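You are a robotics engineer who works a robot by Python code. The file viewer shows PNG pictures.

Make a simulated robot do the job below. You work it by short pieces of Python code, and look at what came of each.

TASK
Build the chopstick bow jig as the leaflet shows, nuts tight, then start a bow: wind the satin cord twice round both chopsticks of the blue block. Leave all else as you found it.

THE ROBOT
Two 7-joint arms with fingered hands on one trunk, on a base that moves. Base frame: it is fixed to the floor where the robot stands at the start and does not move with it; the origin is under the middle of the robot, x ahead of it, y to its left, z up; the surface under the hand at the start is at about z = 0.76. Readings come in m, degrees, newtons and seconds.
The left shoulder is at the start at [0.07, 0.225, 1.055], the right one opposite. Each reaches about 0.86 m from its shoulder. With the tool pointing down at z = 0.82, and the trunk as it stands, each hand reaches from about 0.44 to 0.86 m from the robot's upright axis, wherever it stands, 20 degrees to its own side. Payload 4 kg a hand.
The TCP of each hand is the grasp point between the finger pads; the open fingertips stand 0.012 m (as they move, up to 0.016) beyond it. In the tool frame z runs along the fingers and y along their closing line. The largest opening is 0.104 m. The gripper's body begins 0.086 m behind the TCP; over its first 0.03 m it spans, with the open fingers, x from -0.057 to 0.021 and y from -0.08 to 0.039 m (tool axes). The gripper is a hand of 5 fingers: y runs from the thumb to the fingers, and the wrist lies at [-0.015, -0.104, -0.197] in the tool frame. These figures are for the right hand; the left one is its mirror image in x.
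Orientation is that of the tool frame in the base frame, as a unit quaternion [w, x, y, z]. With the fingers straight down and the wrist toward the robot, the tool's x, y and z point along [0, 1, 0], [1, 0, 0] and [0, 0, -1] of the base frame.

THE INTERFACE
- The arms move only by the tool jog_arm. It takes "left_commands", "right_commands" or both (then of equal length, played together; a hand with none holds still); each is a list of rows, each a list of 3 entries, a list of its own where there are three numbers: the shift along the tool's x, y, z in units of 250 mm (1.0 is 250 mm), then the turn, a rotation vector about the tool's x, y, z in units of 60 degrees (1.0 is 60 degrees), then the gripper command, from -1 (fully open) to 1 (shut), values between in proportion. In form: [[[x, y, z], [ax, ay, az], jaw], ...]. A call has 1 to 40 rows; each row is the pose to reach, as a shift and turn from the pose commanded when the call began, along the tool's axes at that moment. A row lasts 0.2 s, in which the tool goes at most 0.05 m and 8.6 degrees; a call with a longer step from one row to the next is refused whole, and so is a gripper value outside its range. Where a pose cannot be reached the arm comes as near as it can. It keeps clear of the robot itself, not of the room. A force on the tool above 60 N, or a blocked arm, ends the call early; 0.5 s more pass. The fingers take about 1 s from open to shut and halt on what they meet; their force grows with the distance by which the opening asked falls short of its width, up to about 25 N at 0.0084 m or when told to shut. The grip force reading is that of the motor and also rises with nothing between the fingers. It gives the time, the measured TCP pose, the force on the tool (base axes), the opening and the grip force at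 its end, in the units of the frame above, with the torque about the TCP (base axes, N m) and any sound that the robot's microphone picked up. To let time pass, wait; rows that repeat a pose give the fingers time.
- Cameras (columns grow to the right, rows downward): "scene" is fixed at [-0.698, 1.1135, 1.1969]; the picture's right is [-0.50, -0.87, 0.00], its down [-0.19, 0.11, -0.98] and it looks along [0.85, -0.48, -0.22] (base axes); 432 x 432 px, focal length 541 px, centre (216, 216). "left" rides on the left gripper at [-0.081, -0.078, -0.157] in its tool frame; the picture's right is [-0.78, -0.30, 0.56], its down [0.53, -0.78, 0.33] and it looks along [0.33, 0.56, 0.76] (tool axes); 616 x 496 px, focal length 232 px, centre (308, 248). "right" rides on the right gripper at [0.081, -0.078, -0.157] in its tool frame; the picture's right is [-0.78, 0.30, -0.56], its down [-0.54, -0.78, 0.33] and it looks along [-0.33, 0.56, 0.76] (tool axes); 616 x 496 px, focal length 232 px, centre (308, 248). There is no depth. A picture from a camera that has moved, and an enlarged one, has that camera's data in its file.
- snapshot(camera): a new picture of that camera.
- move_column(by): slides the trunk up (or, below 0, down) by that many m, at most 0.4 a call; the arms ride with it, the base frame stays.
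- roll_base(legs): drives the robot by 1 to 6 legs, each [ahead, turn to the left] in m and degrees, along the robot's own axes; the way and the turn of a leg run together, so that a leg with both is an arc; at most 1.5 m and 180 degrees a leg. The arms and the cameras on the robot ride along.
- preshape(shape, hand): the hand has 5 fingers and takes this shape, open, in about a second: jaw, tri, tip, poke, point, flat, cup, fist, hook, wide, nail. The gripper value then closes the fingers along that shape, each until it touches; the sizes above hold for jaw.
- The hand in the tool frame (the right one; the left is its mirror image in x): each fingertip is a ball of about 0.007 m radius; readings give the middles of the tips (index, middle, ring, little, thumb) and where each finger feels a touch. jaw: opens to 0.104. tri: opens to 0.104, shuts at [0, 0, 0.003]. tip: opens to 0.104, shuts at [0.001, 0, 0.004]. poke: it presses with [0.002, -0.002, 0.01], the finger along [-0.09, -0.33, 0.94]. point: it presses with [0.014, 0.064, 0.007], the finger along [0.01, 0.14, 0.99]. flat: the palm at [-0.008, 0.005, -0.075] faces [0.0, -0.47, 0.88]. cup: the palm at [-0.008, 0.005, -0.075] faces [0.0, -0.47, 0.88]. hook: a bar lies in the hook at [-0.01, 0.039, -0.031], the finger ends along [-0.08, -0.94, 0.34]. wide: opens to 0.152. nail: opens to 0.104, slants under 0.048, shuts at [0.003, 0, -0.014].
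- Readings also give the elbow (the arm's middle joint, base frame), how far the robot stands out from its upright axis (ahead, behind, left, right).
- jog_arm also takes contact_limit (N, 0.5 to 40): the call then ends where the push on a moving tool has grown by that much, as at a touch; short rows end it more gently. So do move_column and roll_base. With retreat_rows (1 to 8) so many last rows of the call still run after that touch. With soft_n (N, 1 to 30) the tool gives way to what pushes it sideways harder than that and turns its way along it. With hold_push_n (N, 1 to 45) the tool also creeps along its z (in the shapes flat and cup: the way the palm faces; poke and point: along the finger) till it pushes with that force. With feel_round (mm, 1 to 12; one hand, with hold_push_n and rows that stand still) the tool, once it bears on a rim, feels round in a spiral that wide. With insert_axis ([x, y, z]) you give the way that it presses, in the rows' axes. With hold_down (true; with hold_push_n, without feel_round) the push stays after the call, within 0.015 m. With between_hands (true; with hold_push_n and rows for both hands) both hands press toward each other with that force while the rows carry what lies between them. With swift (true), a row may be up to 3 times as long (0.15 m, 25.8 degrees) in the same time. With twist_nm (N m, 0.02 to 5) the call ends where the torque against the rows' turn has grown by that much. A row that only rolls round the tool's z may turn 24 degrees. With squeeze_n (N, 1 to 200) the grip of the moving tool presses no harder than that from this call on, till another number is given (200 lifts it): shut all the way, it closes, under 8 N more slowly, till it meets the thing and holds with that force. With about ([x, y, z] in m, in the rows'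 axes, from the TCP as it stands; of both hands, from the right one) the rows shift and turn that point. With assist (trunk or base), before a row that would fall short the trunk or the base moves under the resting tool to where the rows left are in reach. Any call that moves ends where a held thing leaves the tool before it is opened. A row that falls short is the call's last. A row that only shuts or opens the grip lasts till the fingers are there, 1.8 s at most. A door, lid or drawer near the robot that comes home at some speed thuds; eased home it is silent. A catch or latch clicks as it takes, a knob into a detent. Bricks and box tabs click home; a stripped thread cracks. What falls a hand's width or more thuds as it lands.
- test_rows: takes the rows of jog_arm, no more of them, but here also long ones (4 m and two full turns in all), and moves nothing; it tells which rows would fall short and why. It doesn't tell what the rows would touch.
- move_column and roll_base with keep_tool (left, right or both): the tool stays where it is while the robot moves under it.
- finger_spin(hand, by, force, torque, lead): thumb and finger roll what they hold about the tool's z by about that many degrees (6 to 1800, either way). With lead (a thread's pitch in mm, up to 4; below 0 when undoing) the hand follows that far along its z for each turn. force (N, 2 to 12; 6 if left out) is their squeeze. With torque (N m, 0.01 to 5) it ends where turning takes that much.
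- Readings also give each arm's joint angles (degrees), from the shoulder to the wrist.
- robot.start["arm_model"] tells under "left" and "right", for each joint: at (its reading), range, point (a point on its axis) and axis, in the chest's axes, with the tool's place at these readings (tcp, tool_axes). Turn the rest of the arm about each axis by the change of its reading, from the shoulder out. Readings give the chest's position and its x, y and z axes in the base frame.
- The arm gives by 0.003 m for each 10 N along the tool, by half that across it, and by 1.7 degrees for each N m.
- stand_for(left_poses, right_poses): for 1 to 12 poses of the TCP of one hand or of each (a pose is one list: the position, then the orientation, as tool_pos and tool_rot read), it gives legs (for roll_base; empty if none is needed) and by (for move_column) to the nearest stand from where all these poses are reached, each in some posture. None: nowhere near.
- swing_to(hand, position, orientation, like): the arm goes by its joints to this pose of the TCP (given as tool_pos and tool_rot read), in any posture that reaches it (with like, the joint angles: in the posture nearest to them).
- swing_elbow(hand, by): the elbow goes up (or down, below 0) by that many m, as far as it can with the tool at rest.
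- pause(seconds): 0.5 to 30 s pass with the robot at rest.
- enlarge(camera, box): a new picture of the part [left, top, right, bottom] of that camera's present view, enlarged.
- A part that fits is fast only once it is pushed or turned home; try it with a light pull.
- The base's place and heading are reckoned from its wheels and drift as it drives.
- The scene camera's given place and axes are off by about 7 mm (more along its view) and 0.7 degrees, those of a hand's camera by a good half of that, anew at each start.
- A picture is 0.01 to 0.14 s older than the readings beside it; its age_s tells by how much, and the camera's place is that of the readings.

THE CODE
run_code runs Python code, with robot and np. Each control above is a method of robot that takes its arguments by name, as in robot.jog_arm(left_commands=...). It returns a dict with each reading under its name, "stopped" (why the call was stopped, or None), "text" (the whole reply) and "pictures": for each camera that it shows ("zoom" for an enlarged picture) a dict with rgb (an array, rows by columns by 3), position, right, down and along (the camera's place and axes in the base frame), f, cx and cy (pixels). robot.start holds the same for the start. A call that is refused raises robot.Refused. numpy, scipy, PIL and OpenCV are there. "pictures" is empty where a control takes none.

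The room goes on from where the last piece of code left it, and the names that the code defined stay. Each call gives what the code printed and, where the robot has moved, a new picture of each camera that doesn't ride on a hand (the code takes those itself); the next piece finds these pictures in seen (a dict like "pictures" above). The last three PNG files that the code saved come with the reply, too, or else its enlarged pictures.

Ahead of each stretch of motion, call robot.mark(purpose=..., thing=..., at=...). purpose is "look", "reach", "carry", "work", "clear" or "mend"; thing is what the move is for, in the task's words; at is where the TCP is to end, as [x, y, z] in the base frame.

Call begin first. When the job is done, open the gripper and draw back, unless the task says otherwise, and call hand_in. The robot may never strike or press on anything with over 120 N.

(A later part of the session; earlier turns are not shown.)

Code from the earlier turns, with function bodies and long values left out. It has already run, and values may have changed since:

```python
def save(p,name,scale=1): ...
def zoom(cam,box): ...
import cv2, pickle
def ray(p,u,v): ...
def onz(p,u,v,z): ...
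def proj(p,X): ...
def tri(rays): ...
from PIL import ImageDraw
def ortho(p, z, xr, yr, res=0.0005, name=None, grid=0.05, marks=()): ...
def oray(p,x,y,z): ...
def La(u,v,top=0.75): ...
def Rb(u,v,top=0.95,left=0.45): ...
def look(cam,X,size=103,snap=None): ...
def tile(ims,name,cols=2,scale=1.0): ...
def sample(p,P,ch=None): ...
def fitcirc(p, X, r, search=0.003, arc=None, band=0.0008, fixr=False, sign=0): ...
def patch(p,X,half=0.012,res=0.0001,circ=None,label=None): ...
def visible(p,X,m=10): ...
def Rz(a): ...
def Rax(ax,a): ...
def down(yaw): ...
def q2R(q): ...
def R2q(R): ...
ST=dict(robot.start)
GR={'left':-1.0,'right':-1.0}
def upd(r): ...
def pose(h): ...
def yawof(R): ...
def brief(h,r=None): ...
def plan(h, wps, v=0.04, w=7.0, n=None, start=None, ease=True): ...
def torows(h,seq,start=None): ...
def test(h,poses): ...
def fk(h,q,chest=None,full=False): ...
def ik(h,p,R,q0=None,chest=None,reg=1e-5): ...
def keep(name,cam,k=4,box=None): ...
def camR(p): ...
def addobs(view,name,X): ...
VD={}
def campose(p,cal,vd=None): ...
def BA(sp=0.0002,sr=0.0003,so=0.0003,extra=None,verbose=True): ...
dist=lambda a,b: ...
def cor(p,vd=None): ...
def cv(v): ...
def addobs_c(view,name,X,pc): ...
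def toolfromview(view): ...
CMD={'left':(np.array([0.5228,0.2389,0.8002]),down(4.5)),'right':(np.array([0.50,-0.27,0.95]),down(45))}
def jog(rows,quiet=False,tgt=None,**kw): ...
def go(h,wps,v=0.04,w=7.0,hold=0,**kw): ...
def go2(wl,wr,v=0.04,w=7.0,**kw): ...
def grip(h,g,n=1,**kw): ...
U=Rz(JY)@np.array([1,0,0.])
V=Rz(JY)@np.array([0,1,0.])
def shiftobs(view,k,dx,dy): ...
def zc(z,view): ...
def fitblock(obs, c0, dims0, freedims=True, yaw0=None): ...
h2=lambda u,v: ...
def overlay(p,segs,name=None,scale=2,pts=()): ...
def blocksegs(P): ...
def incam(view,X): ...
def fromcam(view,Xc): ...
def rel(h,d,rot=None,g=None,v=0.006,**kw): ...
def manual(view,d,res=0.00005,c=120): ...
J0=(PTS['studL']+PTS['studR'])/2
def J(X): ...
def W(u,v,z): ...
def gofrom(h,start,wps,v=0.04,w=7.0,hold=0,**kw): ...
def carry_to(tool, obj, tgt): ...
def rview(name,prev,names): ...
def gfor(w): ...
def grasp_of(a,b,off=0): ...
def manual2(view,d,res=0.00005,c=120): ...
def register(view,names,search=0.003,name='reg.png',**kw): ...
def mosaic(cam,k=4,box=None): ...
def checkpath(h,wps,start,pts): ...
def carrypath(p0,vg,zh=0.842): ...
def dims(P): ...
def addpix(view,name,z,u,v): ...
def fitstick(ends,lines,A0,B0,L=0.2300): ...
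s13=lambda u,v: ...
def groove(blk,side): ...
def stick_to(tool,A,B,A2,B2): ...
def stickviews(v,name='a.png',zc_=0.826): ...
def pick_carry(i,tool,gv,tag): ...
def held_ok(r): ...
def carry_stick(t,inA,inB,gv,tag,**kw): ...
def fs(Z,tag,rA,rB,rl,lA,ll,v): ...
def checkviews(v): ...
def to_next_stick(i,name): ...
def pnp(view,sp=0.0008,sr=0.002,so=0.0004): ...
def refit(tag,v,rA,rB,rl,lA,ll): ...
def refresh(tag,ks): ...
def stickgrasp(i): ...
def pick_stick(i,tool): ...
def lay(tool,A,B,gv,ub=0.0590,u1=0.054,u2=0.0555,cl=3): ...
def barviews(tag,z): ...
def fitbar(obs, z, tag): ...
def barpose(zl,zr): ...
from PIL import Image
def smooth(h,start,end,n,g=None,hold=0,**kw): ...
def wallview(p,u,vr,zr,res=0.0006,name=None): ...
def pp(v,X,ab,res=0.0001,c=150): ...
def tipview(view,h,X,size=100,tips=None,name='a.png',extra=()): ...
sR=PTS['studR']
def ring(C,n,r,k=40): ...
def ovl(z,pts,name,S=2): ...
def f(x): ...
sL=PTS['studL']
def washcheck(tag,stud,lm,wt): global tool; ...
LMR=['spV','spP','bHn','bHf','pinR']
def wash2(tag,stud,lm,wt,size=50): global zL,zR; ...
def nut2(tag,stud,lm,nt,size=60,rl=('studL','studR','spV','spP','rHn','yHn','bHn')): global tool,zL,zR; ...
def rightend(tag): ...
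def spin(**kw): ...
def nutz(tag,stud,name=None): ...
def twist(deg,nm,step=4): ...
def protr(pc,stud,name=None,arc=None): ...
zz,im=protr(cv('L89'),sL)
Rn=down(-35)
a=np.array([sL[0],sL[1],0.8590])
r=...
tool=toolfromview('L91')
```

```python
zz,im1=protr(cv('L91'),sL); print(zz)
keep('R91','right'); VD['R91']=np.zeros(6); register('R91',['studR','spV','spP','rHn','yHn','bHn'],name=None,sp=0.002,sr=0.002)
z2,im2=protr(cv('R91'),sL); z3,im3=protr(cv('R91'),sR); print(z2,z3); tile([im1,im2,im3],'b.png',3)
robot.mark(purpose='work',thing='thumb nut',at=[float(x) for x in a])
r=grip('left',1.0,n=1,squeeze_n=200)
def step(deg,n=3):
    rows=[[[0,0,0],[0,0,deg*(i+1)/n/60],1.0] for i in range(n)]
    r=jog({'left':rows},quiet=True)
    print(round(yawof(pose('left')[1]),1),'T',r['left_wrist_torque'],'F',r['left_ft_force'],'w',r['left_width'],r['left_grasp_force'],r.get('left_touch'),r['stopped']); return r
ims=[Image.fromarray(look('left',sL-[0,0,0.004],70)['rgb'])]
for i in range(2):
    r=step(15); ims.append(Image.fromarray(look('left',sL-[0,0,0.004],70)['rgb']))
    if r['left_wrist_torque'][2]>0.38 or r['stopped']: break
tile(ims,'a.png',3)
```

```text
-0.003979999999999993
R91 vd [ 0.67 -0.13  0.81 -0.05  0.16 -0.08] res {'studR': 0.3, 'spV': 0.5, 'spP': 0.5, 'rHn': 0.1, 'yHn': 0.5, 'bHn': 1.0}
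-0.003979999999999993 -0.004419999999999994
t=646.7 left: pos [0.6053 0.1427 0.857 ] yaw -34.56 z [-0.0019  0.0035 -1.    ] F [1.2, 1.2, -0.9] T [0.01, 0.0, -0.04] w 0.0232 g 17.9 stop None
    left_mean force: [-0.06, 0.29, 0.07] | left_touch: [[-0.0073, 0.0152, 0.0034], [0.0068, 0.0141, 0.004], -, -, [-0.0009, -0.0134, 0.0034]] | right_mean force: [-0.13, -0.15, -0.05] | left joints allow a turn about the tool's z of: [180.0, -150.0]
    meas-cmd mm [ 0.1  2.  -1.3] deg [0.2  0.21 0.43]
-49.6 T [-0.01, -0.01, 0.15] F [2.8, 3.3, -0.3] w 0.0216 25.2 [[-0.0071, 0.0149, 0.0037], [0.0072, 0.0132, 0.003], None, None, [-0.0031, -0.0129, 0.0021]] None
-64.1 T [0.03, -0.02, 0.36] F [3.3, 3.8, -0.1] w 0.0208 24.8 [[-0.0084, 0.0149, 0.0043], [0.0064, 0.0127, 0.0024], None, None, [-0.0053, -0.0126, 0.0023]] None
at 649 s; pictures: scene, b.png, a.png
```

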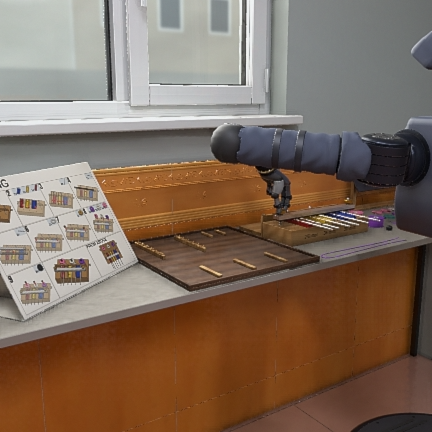

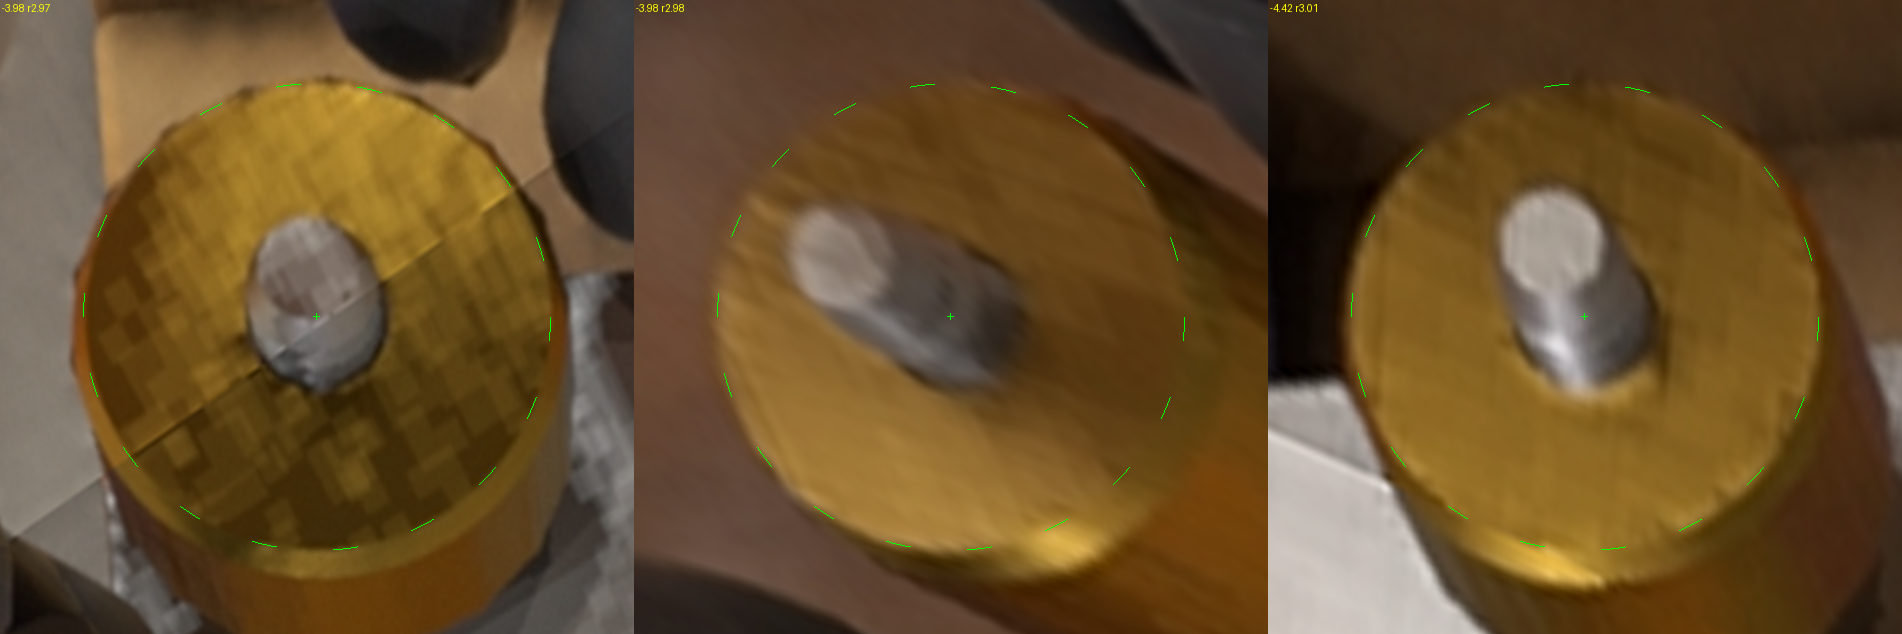

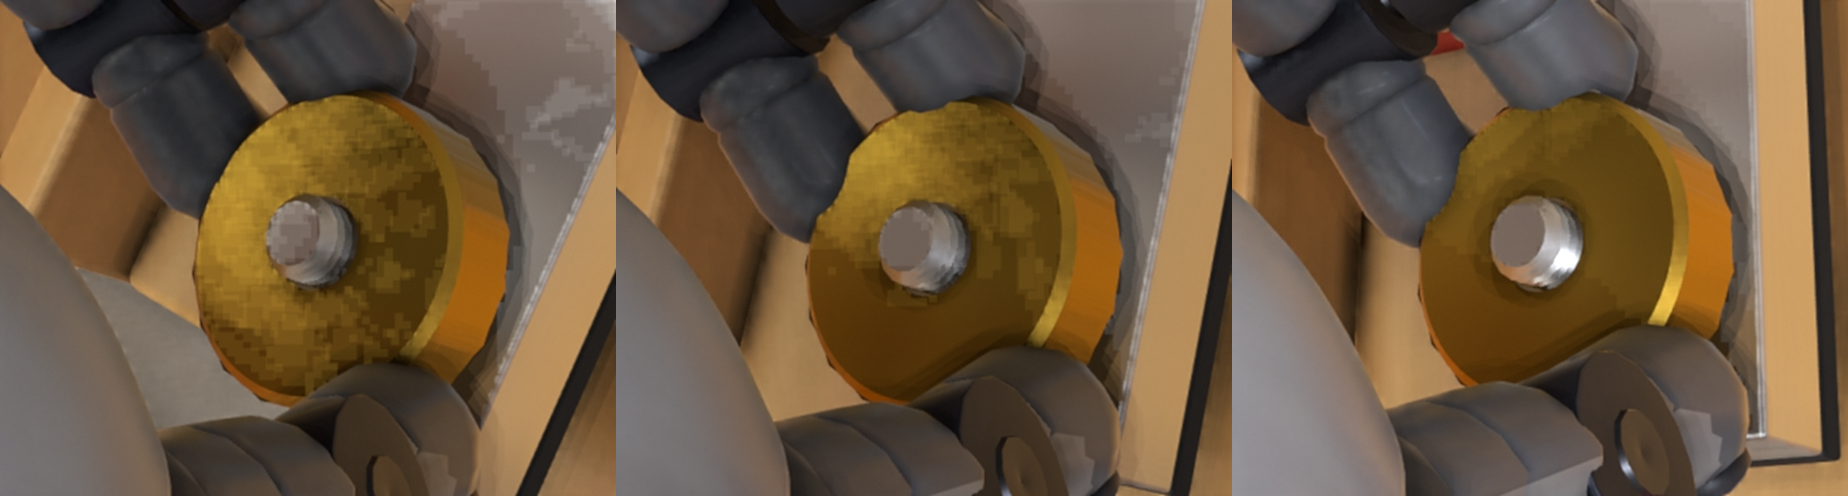

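```python
def endpatch(v,sv):
    pc=cv(v); st=sL if sv>0 else sR
    C,rr,e=fitcirc(pc,st,0.003,search=0.001,band=0.0002); d=C-st
    if abs(rr-0.003)>0.0002 or e>0.00008: d=d*0
    us=np.arange(0.022,-0.026,-0.00008); vs=sv*0.152+np.arange(0.024,-0.024,-0.00008)
    Vv,Uu=np.meshgrid(vs,us); P=J0+Uu[...,None]*U+Vv[...,None]*V+np.array([0,0,0.8445])+d
    uv=proj(pc,P).astype(np.float32); im=Image.fromarray(cv2.remap(pc['rgb'],uv[...,0]-0.5,uv[...,1]-0.5,cv2.INTER_CUBIC)); dr=ImageDraw.Draw(im)
    for u in(-0.0137,0.0137):
        b=(0.022-u)/0.00008
        for a_ in range(0,600,20): dr.line([a_,b,a_+3,b],fill=(0,255,0))
    a_=(sv*0.152+0.024-(sv*0.1645-0.0007))/0.00008
    for b in range(0,600,20): dr.line([a_,b,a_,b+3],fill=(0,255,0))
    dr.text((2,2),f'{v} {np.round(d[:2]*1000,2)} r{rr*1000:.2f}',fill=(255,255,0)); return im
tile([endpatch(v,-1) for v in('R61','R80','R91','L68','L84','L87')],'a.png',3)
tile([endpatch(v,1) for v in('R69','R83','R86','L62','L80','L88')],'b.png',3)
```

```text
at 649 s; pictures: a.png, b.png
```

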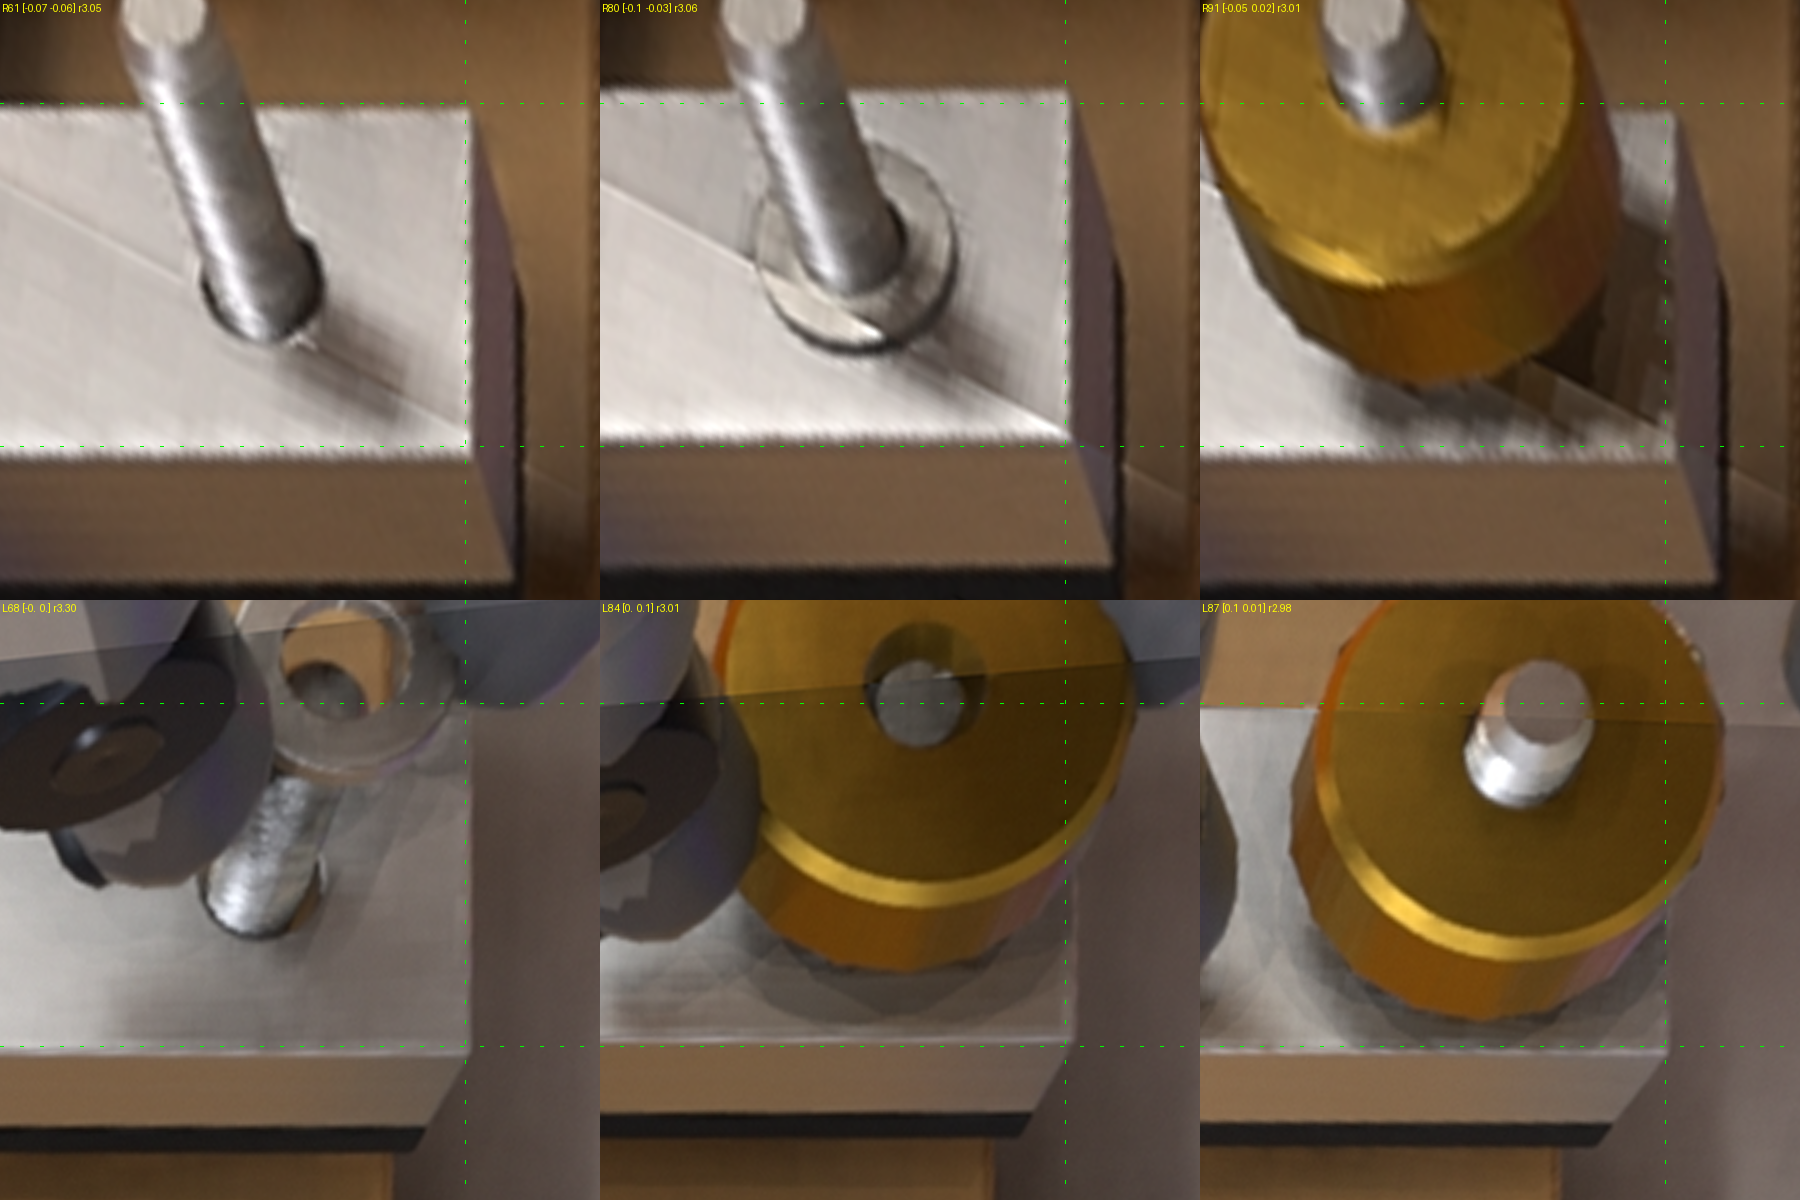

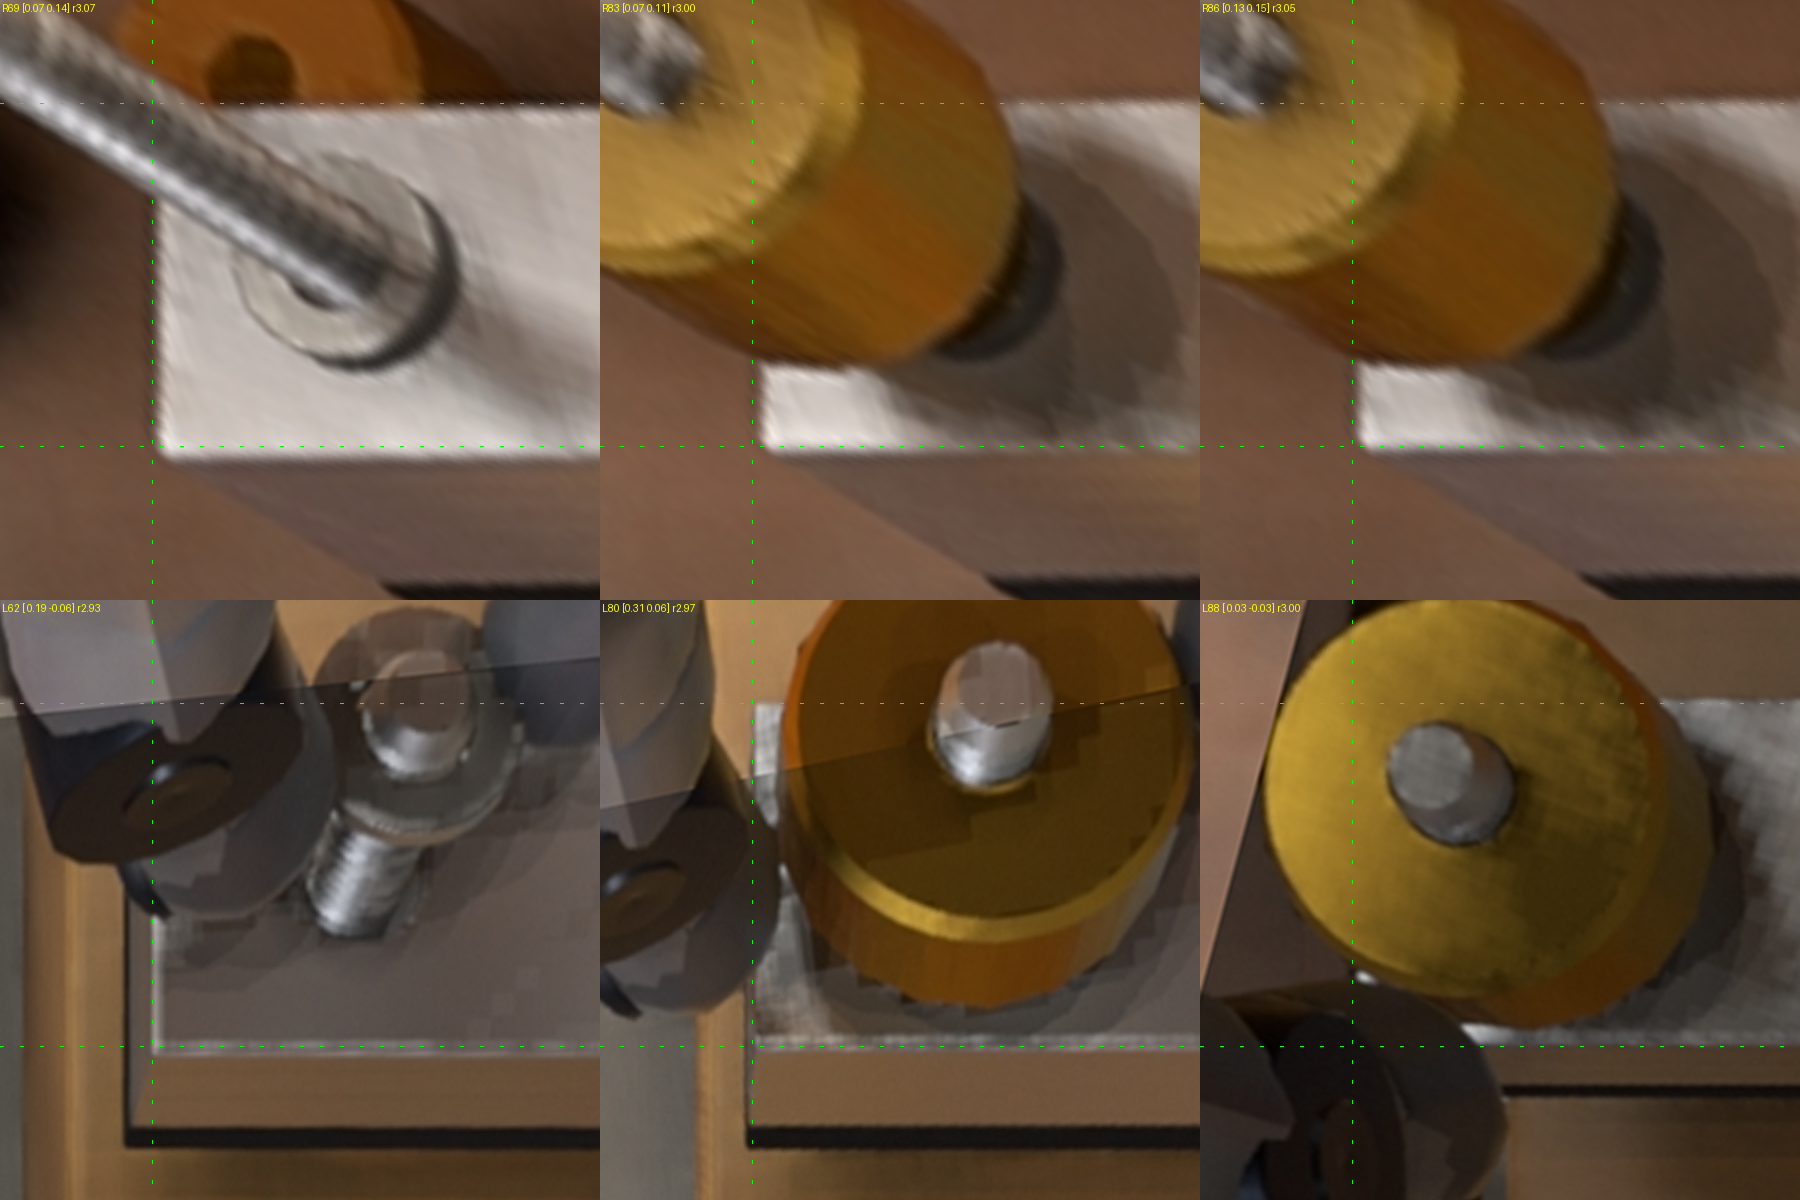

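```python
def knurl(v,stud,dz):
    pc=cv(v); C,rr,e=fitcirc(pc,stud,0.003,search=0.001,band=0.0002); C=C+[0,0,dz]
    th=np.radians(np.arange(-180,180,0.3)); rs=np.arange(0.024,0.012,-0.00008)
    P=C+np.stack([np.cos(th),np.sin(th),0*th],-1)[None]*rs[:,None,None]
    uv=proj(pc,P).astype(np.float32); return Image.fromarray(cv2.remap(pc['rgb'],uv[...,0]-0.5,uv[...,1]-0.5,cv2.INTER_CUBIC))
keep('L92','left'); register('L92',['rHn','yHn','bHn','bHf','yHf','studL'],name=None,sp=0.0015)
r=step(10)
keep('L93','left'); register('L93',['rHn','yHn','bHn','bHf','yHf','studL'],name=None,sp=0.0015); tool=toolfromview('L93')
tile([knurl(v,sL,-0.004-0.0095) for v in('L80','L88','L91','L92','L93')],'a.png',1)
```

```text
L92 vd [ 0.91  0.31  0.81 -1.96  1.33  1.38] res {'rHn': 1.2, 'yHn': 0.7, 'bHn': 0.6, 'yHf': 1.5, 'studL': 0.8}
-74.0 T [0.04, -0.02, 0.44] F [1.0, 2.9, 0.0] w 0.0208 25.0 [[-0.0072, 0.0155, 0.0036], [0.0063, 0.0143, 0.0029], None, None, [-0.0029, -0.0137, 0.0017]] None
L93 vd [ 0.85  0.18 -0.35 -1.81 -0.05 -0.53] res {'rHn': 1.3, 'yHn': 0.3, 'bHn': 0.2, 'yHf': 0.9, 'studL': 0.7}
at 650 s; pictures: scene, a.png
```

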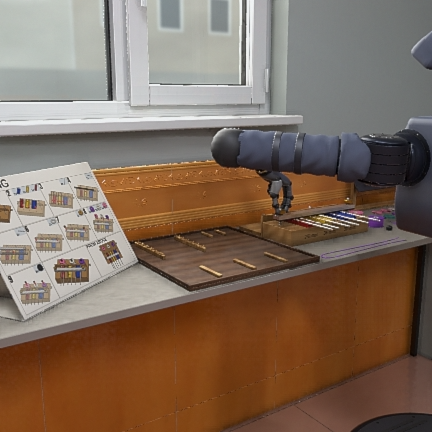

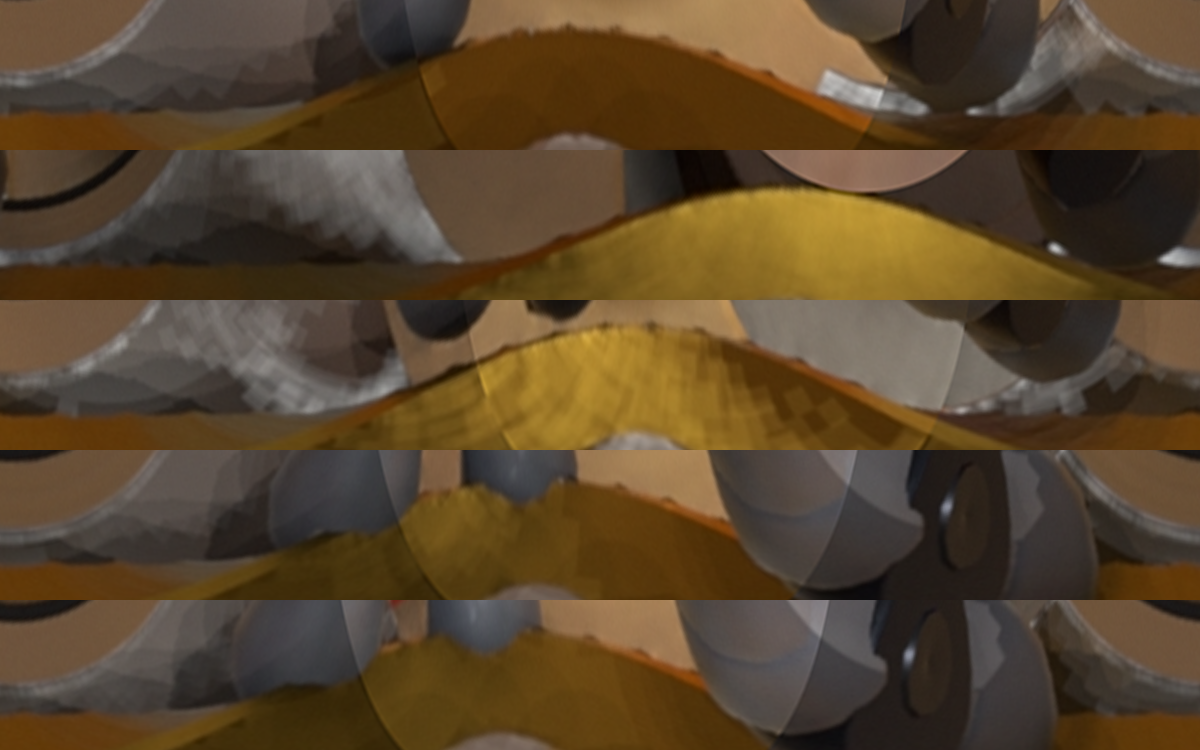

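```python
def knurl(v,stud,dz):
    pc=cv(v); C,rr,e=fitcirc(pc,stud,0.003,search=0.001,band=0.0002); C=C+[0,0,dz]
    th=np.radians(np.arange(-90,90,0.12)); rs=np.arange(0.0175,0.013,-0.00004)
    P=C+np.stack([np.cos(th),np.sin(th),0*th],-1)[None]*rs[:,None,None]
    uv=proj(pc,P).astype(np.float32); return Image.fromarray(cv2.remap(pc['rgb'],uv[...,0]-0.5,uv[...,1]-0.5,cv2.INTER_CUBIC))
tile([knurl(v,sL,-0.005) for v in('L80','L88','L90','L91','L92','L93')]+[knurl(v,sR,-0.0055) for v in('L86','L87')],'a.png',1)
```

```text
at 650 s; pictures: a.png
```

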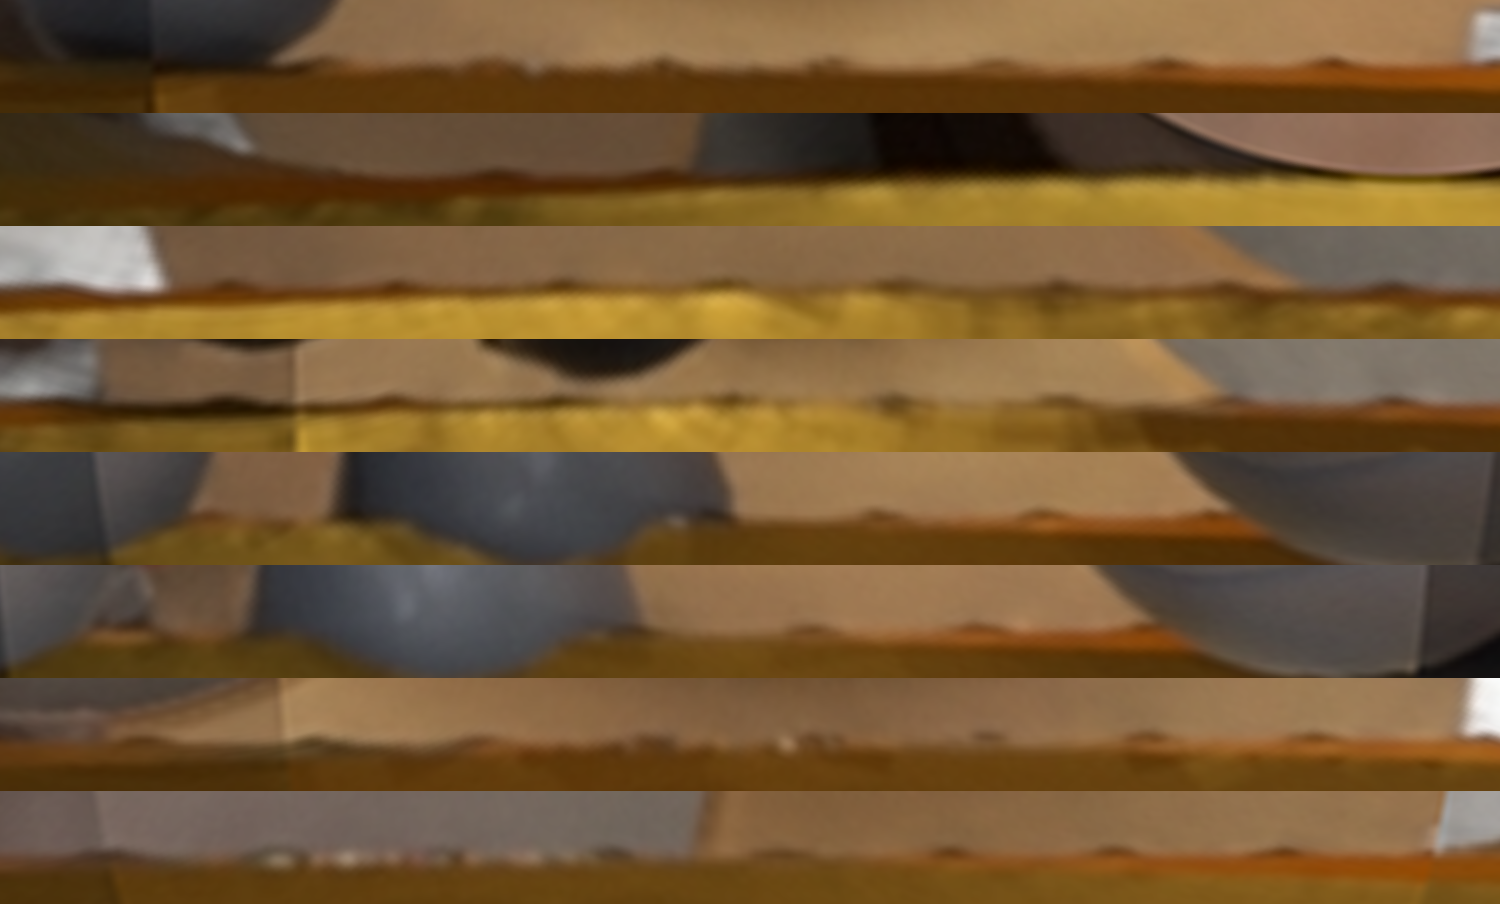

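```python
robot.mark(purpose='clear',thing='thumb nut',at=[0.66,0.33,0.90])
r=grip('left',gfor(0.045),n=1)
keep('L94','left'); register('L94',['rHn','yHn','bHn','bHf','yHf','studL'],name=None,sp=0.0015); tool=toolfromview('L94'); CMD['left']=tool
r=go('left',[(tool[0]+[0,0,0.028],None,None,0.012),(np.array([0.63,0.22,0.90]),down(-65),None,0.03),(np.array([0.66,0.33,0.90]),down(-60),None,0.035)])
a=np.array([sR[0],sR[1],0.8588]); Rn=down(60)
robot.mark(purpose='reach',thing='thumb nut',at=[float(x) for x in a])
r=upd(robot.preshape(shape='tri',hand='right')); GR['right']=-1
keep('R94','right'); VD['R94']=np.zeros(6); register('R94',['studR','studL','spV','spP','rHn','yHn','bHn'],name=None,sp=0.002,sr=0.002); toolR=toolfromview('R94')
r=gofrom('right',toolR,[(a+[-0.025,-0.022,0.06],Rn,gfor(0.05),0.03),(a+[0,0,0.022],Rn,gfor(0.044),0.016)])
keep('R95','right'); VD['R95']=np.zeros(6); register('R95',['studR','studL','rHn','yHn','yHf','bHn','bHf'],name='b.png',sp=0.002,sr=0.0021); toolR=toolfromview('R95')
print(toolR[0],a-toolR[0],r['right_fingertips'])
z=tipview('R95','right',toolR[0]-[0,0,0.012],120,extra=ring(sR-[0,0,0.0044],[0,0,1],0.014))
Image.fromarray(robot.snapshot(camera='left')['pictures']['left']['rgb']).resize((1232,992)).save('c.png')
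```

```text
t=651.6 left: pos [0.6055 0.1436 0.8594] yaw -74.71 z [-0.0017 -0.0022 -1.    ] F [0.1, 0.2, -0.5] T [0.0, 0.03, 0.02] w 0.0467 g 0.0 stop None
    left_mean force: [0.78, 0.79, -0.24] | right_mean force: [-0.04, 0.06, -0.14] | left joints allow a turn about the tool's z of: [140.0, -190.0]
    meas-cmd mm [0.3 2.9 1.1] deg [-0.13  0.2   0.28]
L94 vd [ 0.32 -0.02  0.11 -1.95  0.26 -1.03] res {'rHn': 1.1, 'yHn': 0.2, 'bHn': 0.1, 'yHf': 0.9, 'studL': 0.6}
t=654.0 left: pos [0.6594 0.3309 0.8985] yaw -60.20 z [-0.0039 -0.001  -1.    ] F [-0.4, -0.2, -0.6] T [-0.01, -0.04, -0.02] w 0.0468 g 0.0 stop None
    left joints allow a turn about the tool's z of: [70.0, -220.0]
    meas-cmd mm [-0.6  0.9 -1.5] deg [-0.06  0.22 -0.2 ]
R94 vd [ 0.63 -0.21  0.86 -0.05  0.15  0.27] res {'studR': 0.2, 'studL': 1.0, 'spV': 0.6, 'spP': 0.7, 'rHn': 0.4, 'yHn': 0.6, 'bHn': 1.0}
t=657.5 right: pos [ 0.6294 -0.1534  0.8788] yaw 59.98 z [ 0.0039 -0.001  -1.    ] F [0.1, 1.1, 0.0] T [-0.02, 0.0, -0.02] w 0.0385 g 0.2 stop None
    right joints allow a turn about the tool's z of: [200.0, -150.0]
    meas-cmd mm [ 0.1  1.4 -2.2] deg [-0.14 -0.17  0.15]
R95 vd [ 0.54  0.37  1.56 -1.62 -1.09  1.49] res {'studR': 0.4, 'studL': 0.4, 'rHn': 0.8, 'yHn': 0.3, 'yHf': 0.5, 'bHn': 0.6, 'bHf': 0.8}
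[ 0.6306 -0.1526  0.8811] [-0.0003 -0.0008 -0.0223] [[0.0086, 0.0273, 0.0038], [-0.009, 0.0246, 0.0031], [-0.0256, -0.0062, -0.057], [-0.0364, -0.0081, -0.0631], [0.0, -0.0223, 0.0021]]
at 658 s; pictures: scene, b.png, a.png, c.png
```

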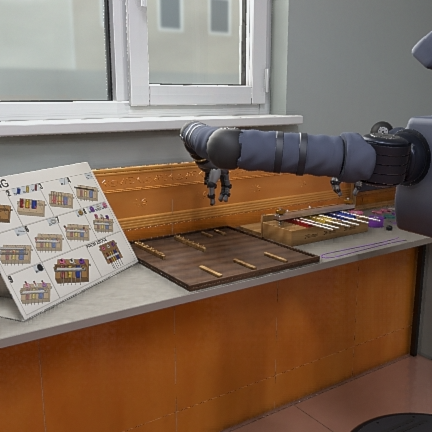

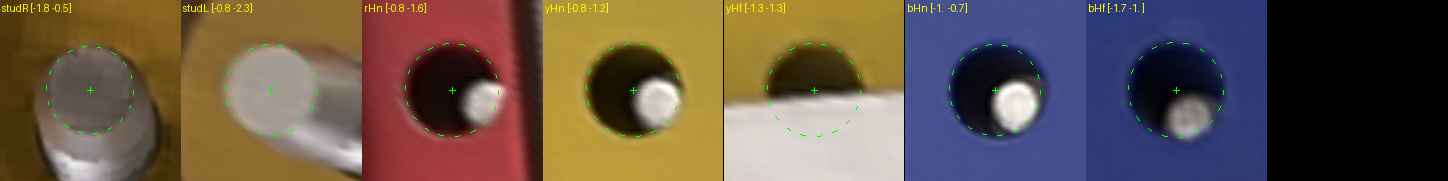

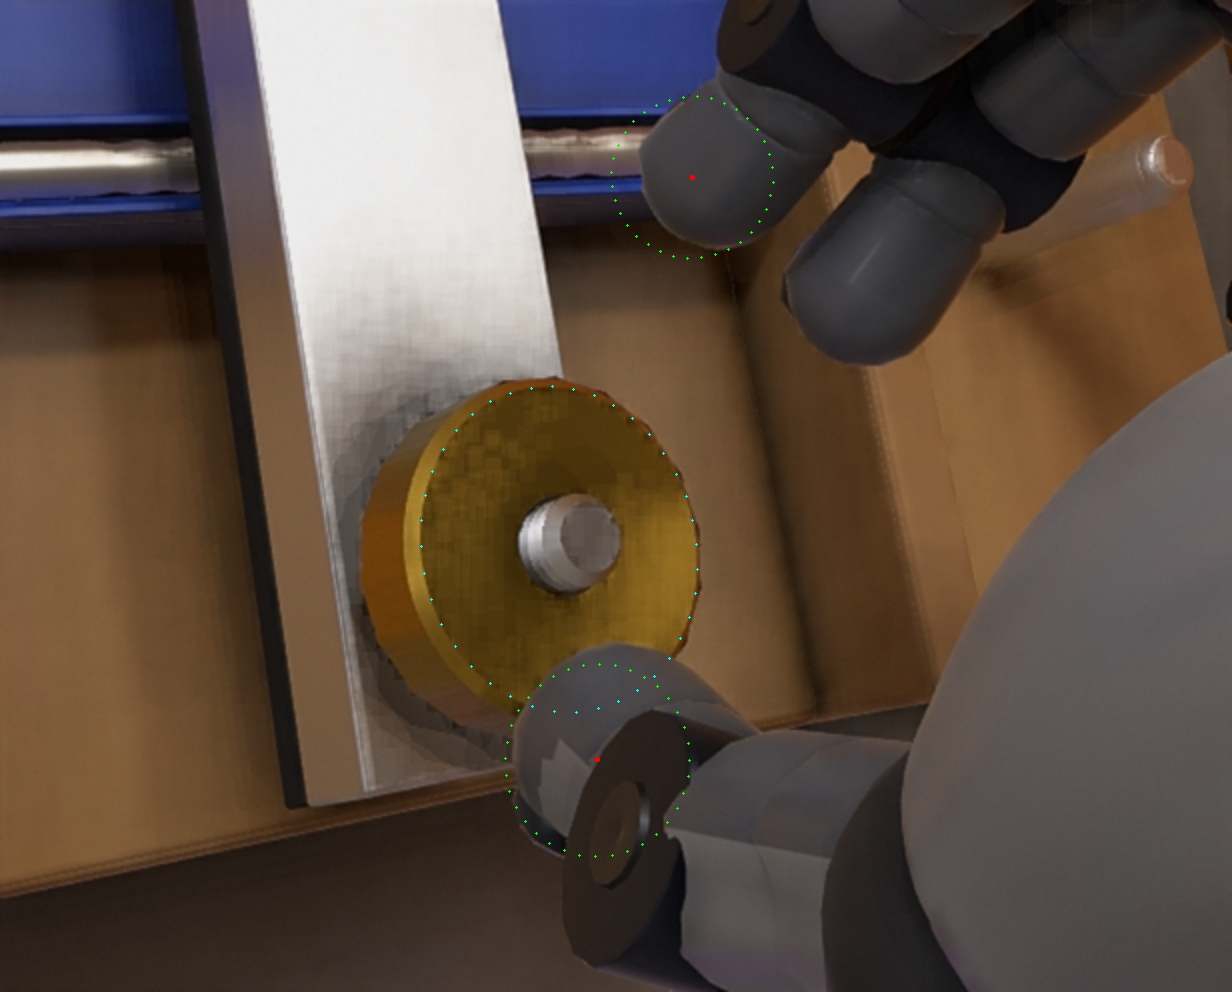

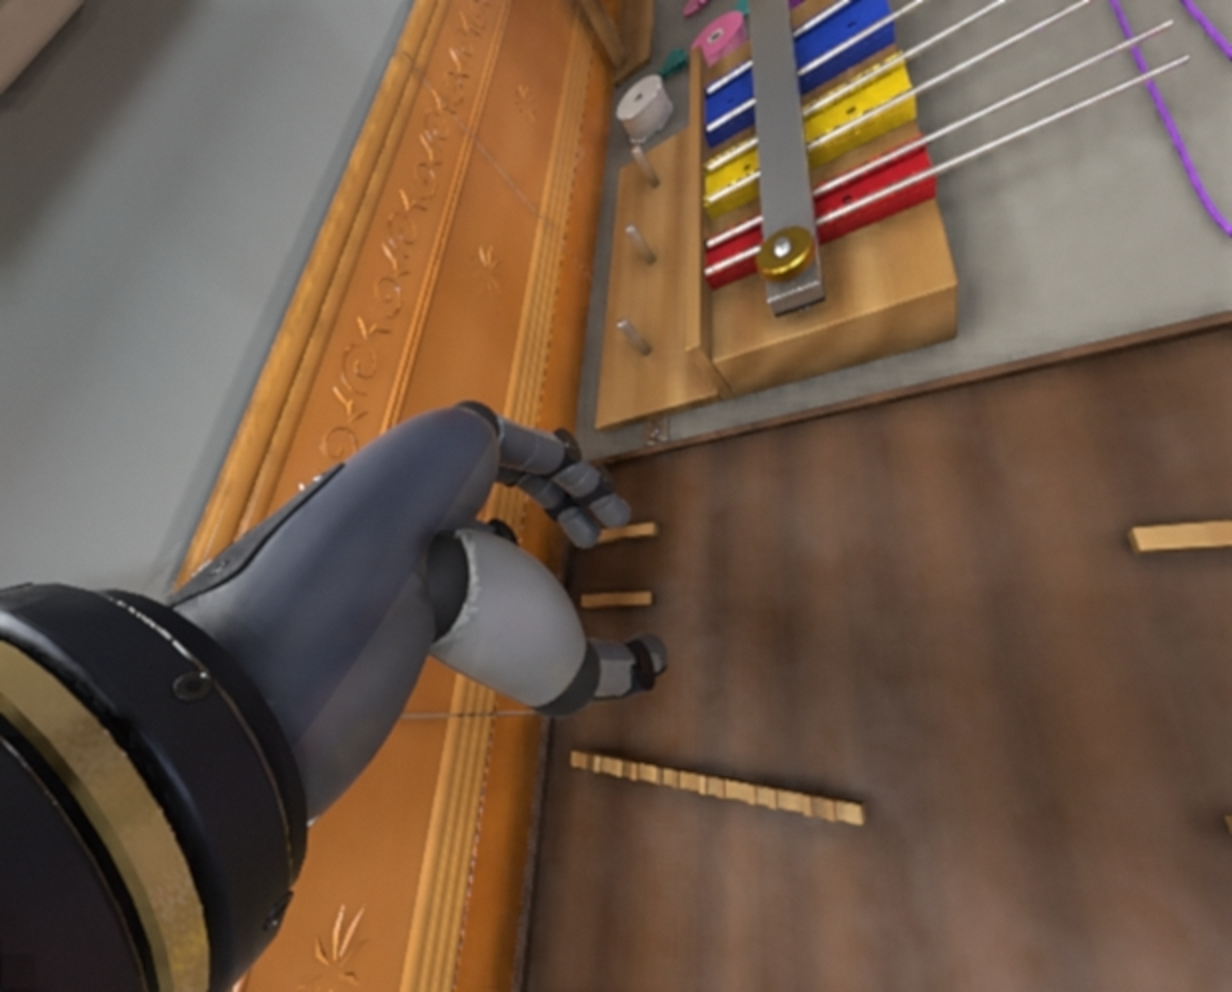

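```python
r=gofrom('right',toolR,[(a+[0,0,0.012],Rn,gfor(0.048),0.005),(a,Rn,gfor(0.043),0.004)],contact_limit=3)
print(r['right_fingertips'])
keep('R96','right'); VD['R96']=np.zeros(6); register('R96',['studR','rHn','yHn','bHn','bHf'],name=None,sp=0.002,sr=0.0021); toolR=toolfromview('R96'); print(toolR[1].T@(a-toolR[0]))
robot.mark(purpose='work',thing='thumb nut',at=[float(x) for x in a])
if not r['stopped']:
    r=grip('right',1.0,n=1,squeeze_n=200)
    def stepR(deg,n=3):
        rows=[[[0,0,0],[0,0,deg*(i+1)/n/60],1.0] for i in range(n)]
        r=jog({'right':rows},quiet=True)
        print(round(yawof(pose('right')[1]),1),'T',r['right_wrist_torque'],'F',r['right_ft_force'],'w',r['right_width'],r['right_grasp_force'],r.get('right_touch'),r['stopped']); return r
    for d in(14,8,7,7):
        r=stepR(d)
        if r['right_wrist_torque'][2]>0.40 or r['stopped']: break
    keep('R97','right'); VD['R97']=np.zeros(6); register('R97',['studR','rHn','yHn','bHn','bHf'],name=None,sp=0.002,sr=0.0021)
    tile([knurl(v,sR,-0.0055) for v in('L87','R95','R96','R97')],'a.png',1)
```

```text
t=659.3 right: pos [ 0.6308 -0.1538  0.8571] yaw 59.87 z [-0.0097  0.0026 -1.    ] F [0.2, 0.4, -0.1] T [-0.03, -0.01, -0.03] w 0.0447 g 0.1 stop None
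    right joints allow a turn about the tool's z of: [200.0, -150.0]
    meas-cmd mm [ 1.9  1.7 -1.6] deg [-0.08  0.44  0.08]
[[0.0091, 0.0293, 0.0044], [-0.0092, 0.029, 0.003], [-0.0248, -0.0074, -0.0556], [-0.0365, -0.0086, -0.0626], [0.0, -0.0304, 0.0028]]
R96 vd [ 0.13 -0.72  1.83 -0.83 -0.51 -0.31] res {'studR': 0.3, 'rHn': 0.3, 'yHn': 0.2, 'bHn': 0.3, 'bHf': 0.3}
[0.0005 0.0002 0.001 ]
t=660.8 right: pos [ 0.631  -0.154   0.8573] yaw 59.87 z [-0.0072  0.004  -1.    ] F [0.4, 0.0, 0.1] T [0.02, -0.03, -0.03] w 0.0221 g 18.1 stop None
    left_mean force: [0.03, 0.23, 0.01] | right_mean force: [0.09, 0.23, 0.29] | right_touch: [[0.0083, 0.0124, 0.0038], [-0.0068, 0.0115, 0.0027], -, -, [0.0, -0.0147, 0.0029]] | right joints allow a turn about the tool's z of: [200.0, -150.0]
    meas-cmd mm [ 2.1  1.5 -1.4] deg [-0.    0.3   0.08]
46.4 T [0.0, 0.0, 0.11] F [0.5, -4.6, -0.1] w 0.0173 25.4 [[0.0095, 0.0122, 0.0039], [-0.0055, 0.011, 0.005], None, None, [-0.0023, -0.0145, 0.0032]] None
37.9 T [0.07, -0.02, 0.17] F [4.8, -7.5, 0.4] w 0.0167 25.2 [[0.0062, 0.0128, 0.004], [-0.0054, 0.0072, 0.0039], None, None, [0.0013, -0.0149, 0.0035]] None
31.2 T [-0.01, -0.13, 0.17] F [6.3, -10.1, -0.6] w 0.0152 24.9 [[0.0078, 0.0129, 0.0048], [-0.0048, 0.0072, 0.0051], None, None, [0.0001, -0.0147, 0.0023]] None
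23.5 T [-0.05, -0.03, 0.17] F [4.7, -15.5, 0.4] w 0.0161 25.1 [[0.0033, 0.0127, 0.0026], [-0.0041, 0.0065, 0.0017], None, None, [0.0002, -0.013, 0.0015]] None
R97 vd [1.03 0.64 2.72 0.8  0.76 8.2 ] res {'studR': 0.5, 'yHn': 0.8, 'bHn': 1.5, 'bHf': 0.8}
at 666 s; pictures: scene, a.png
```

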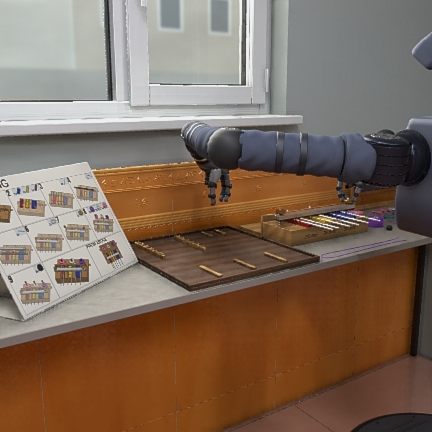

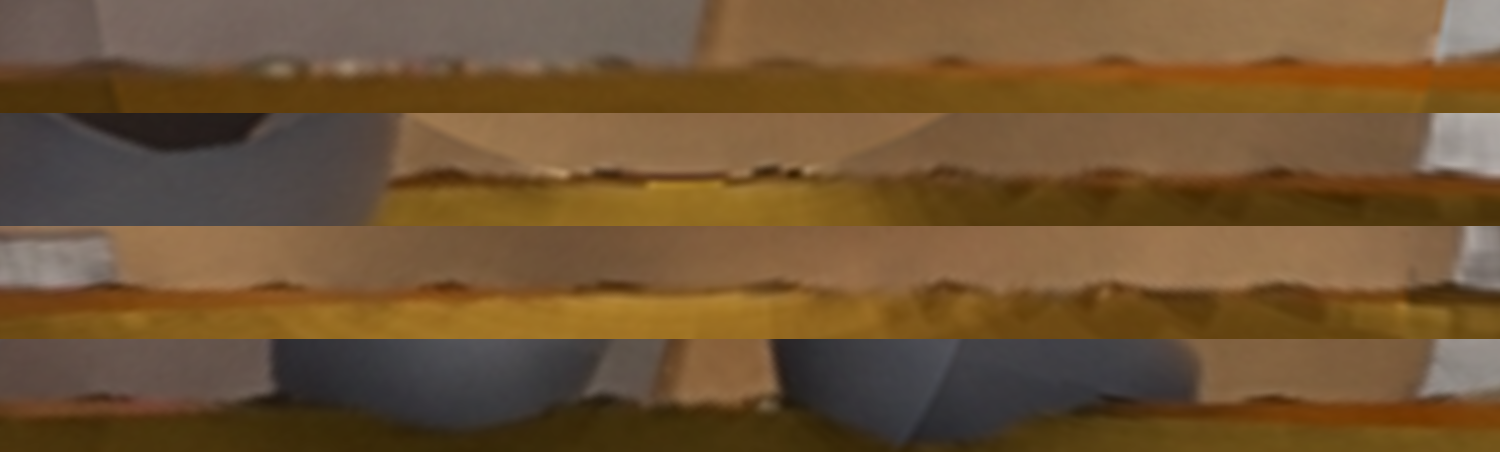

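```python
toolR=toolfromview('R97'); print(toolR[0],toolR[1].T@(a-toolR[0]),ST['right_fingertips'])
F=np.array(ST['right_ft_force']); T=np.array(ST['right_wrist_torque']); print('about nut',T+np.cross(toolR[0]-a,F))
z=tipview('R97','right',toolR[0],90)
print(protr(cv('R97'),sR)[0],protr(cv('R96'),sR)[0])
z=look('scene',a,40); ovl(z,[],'b.png',S=1)
```

```text
[ 0.6329 -0.1591  0.8595] [ 0.0063 -0.0001  0.0007] [[0.0035, 0.0159, 0.0044], [-0.0102, 0.0082, 0.0011], [-0.0254, -0.004, -0.0662], [-0.037, -0.0053, -0.071], [-0.0025, -0.0169, 0.0021]]
about nut [-0.0409 -0.0276  0.1556]
-0.0045199999999999945 -0.004479999999999994
at 666 s; pictures: a.png, b.png
```

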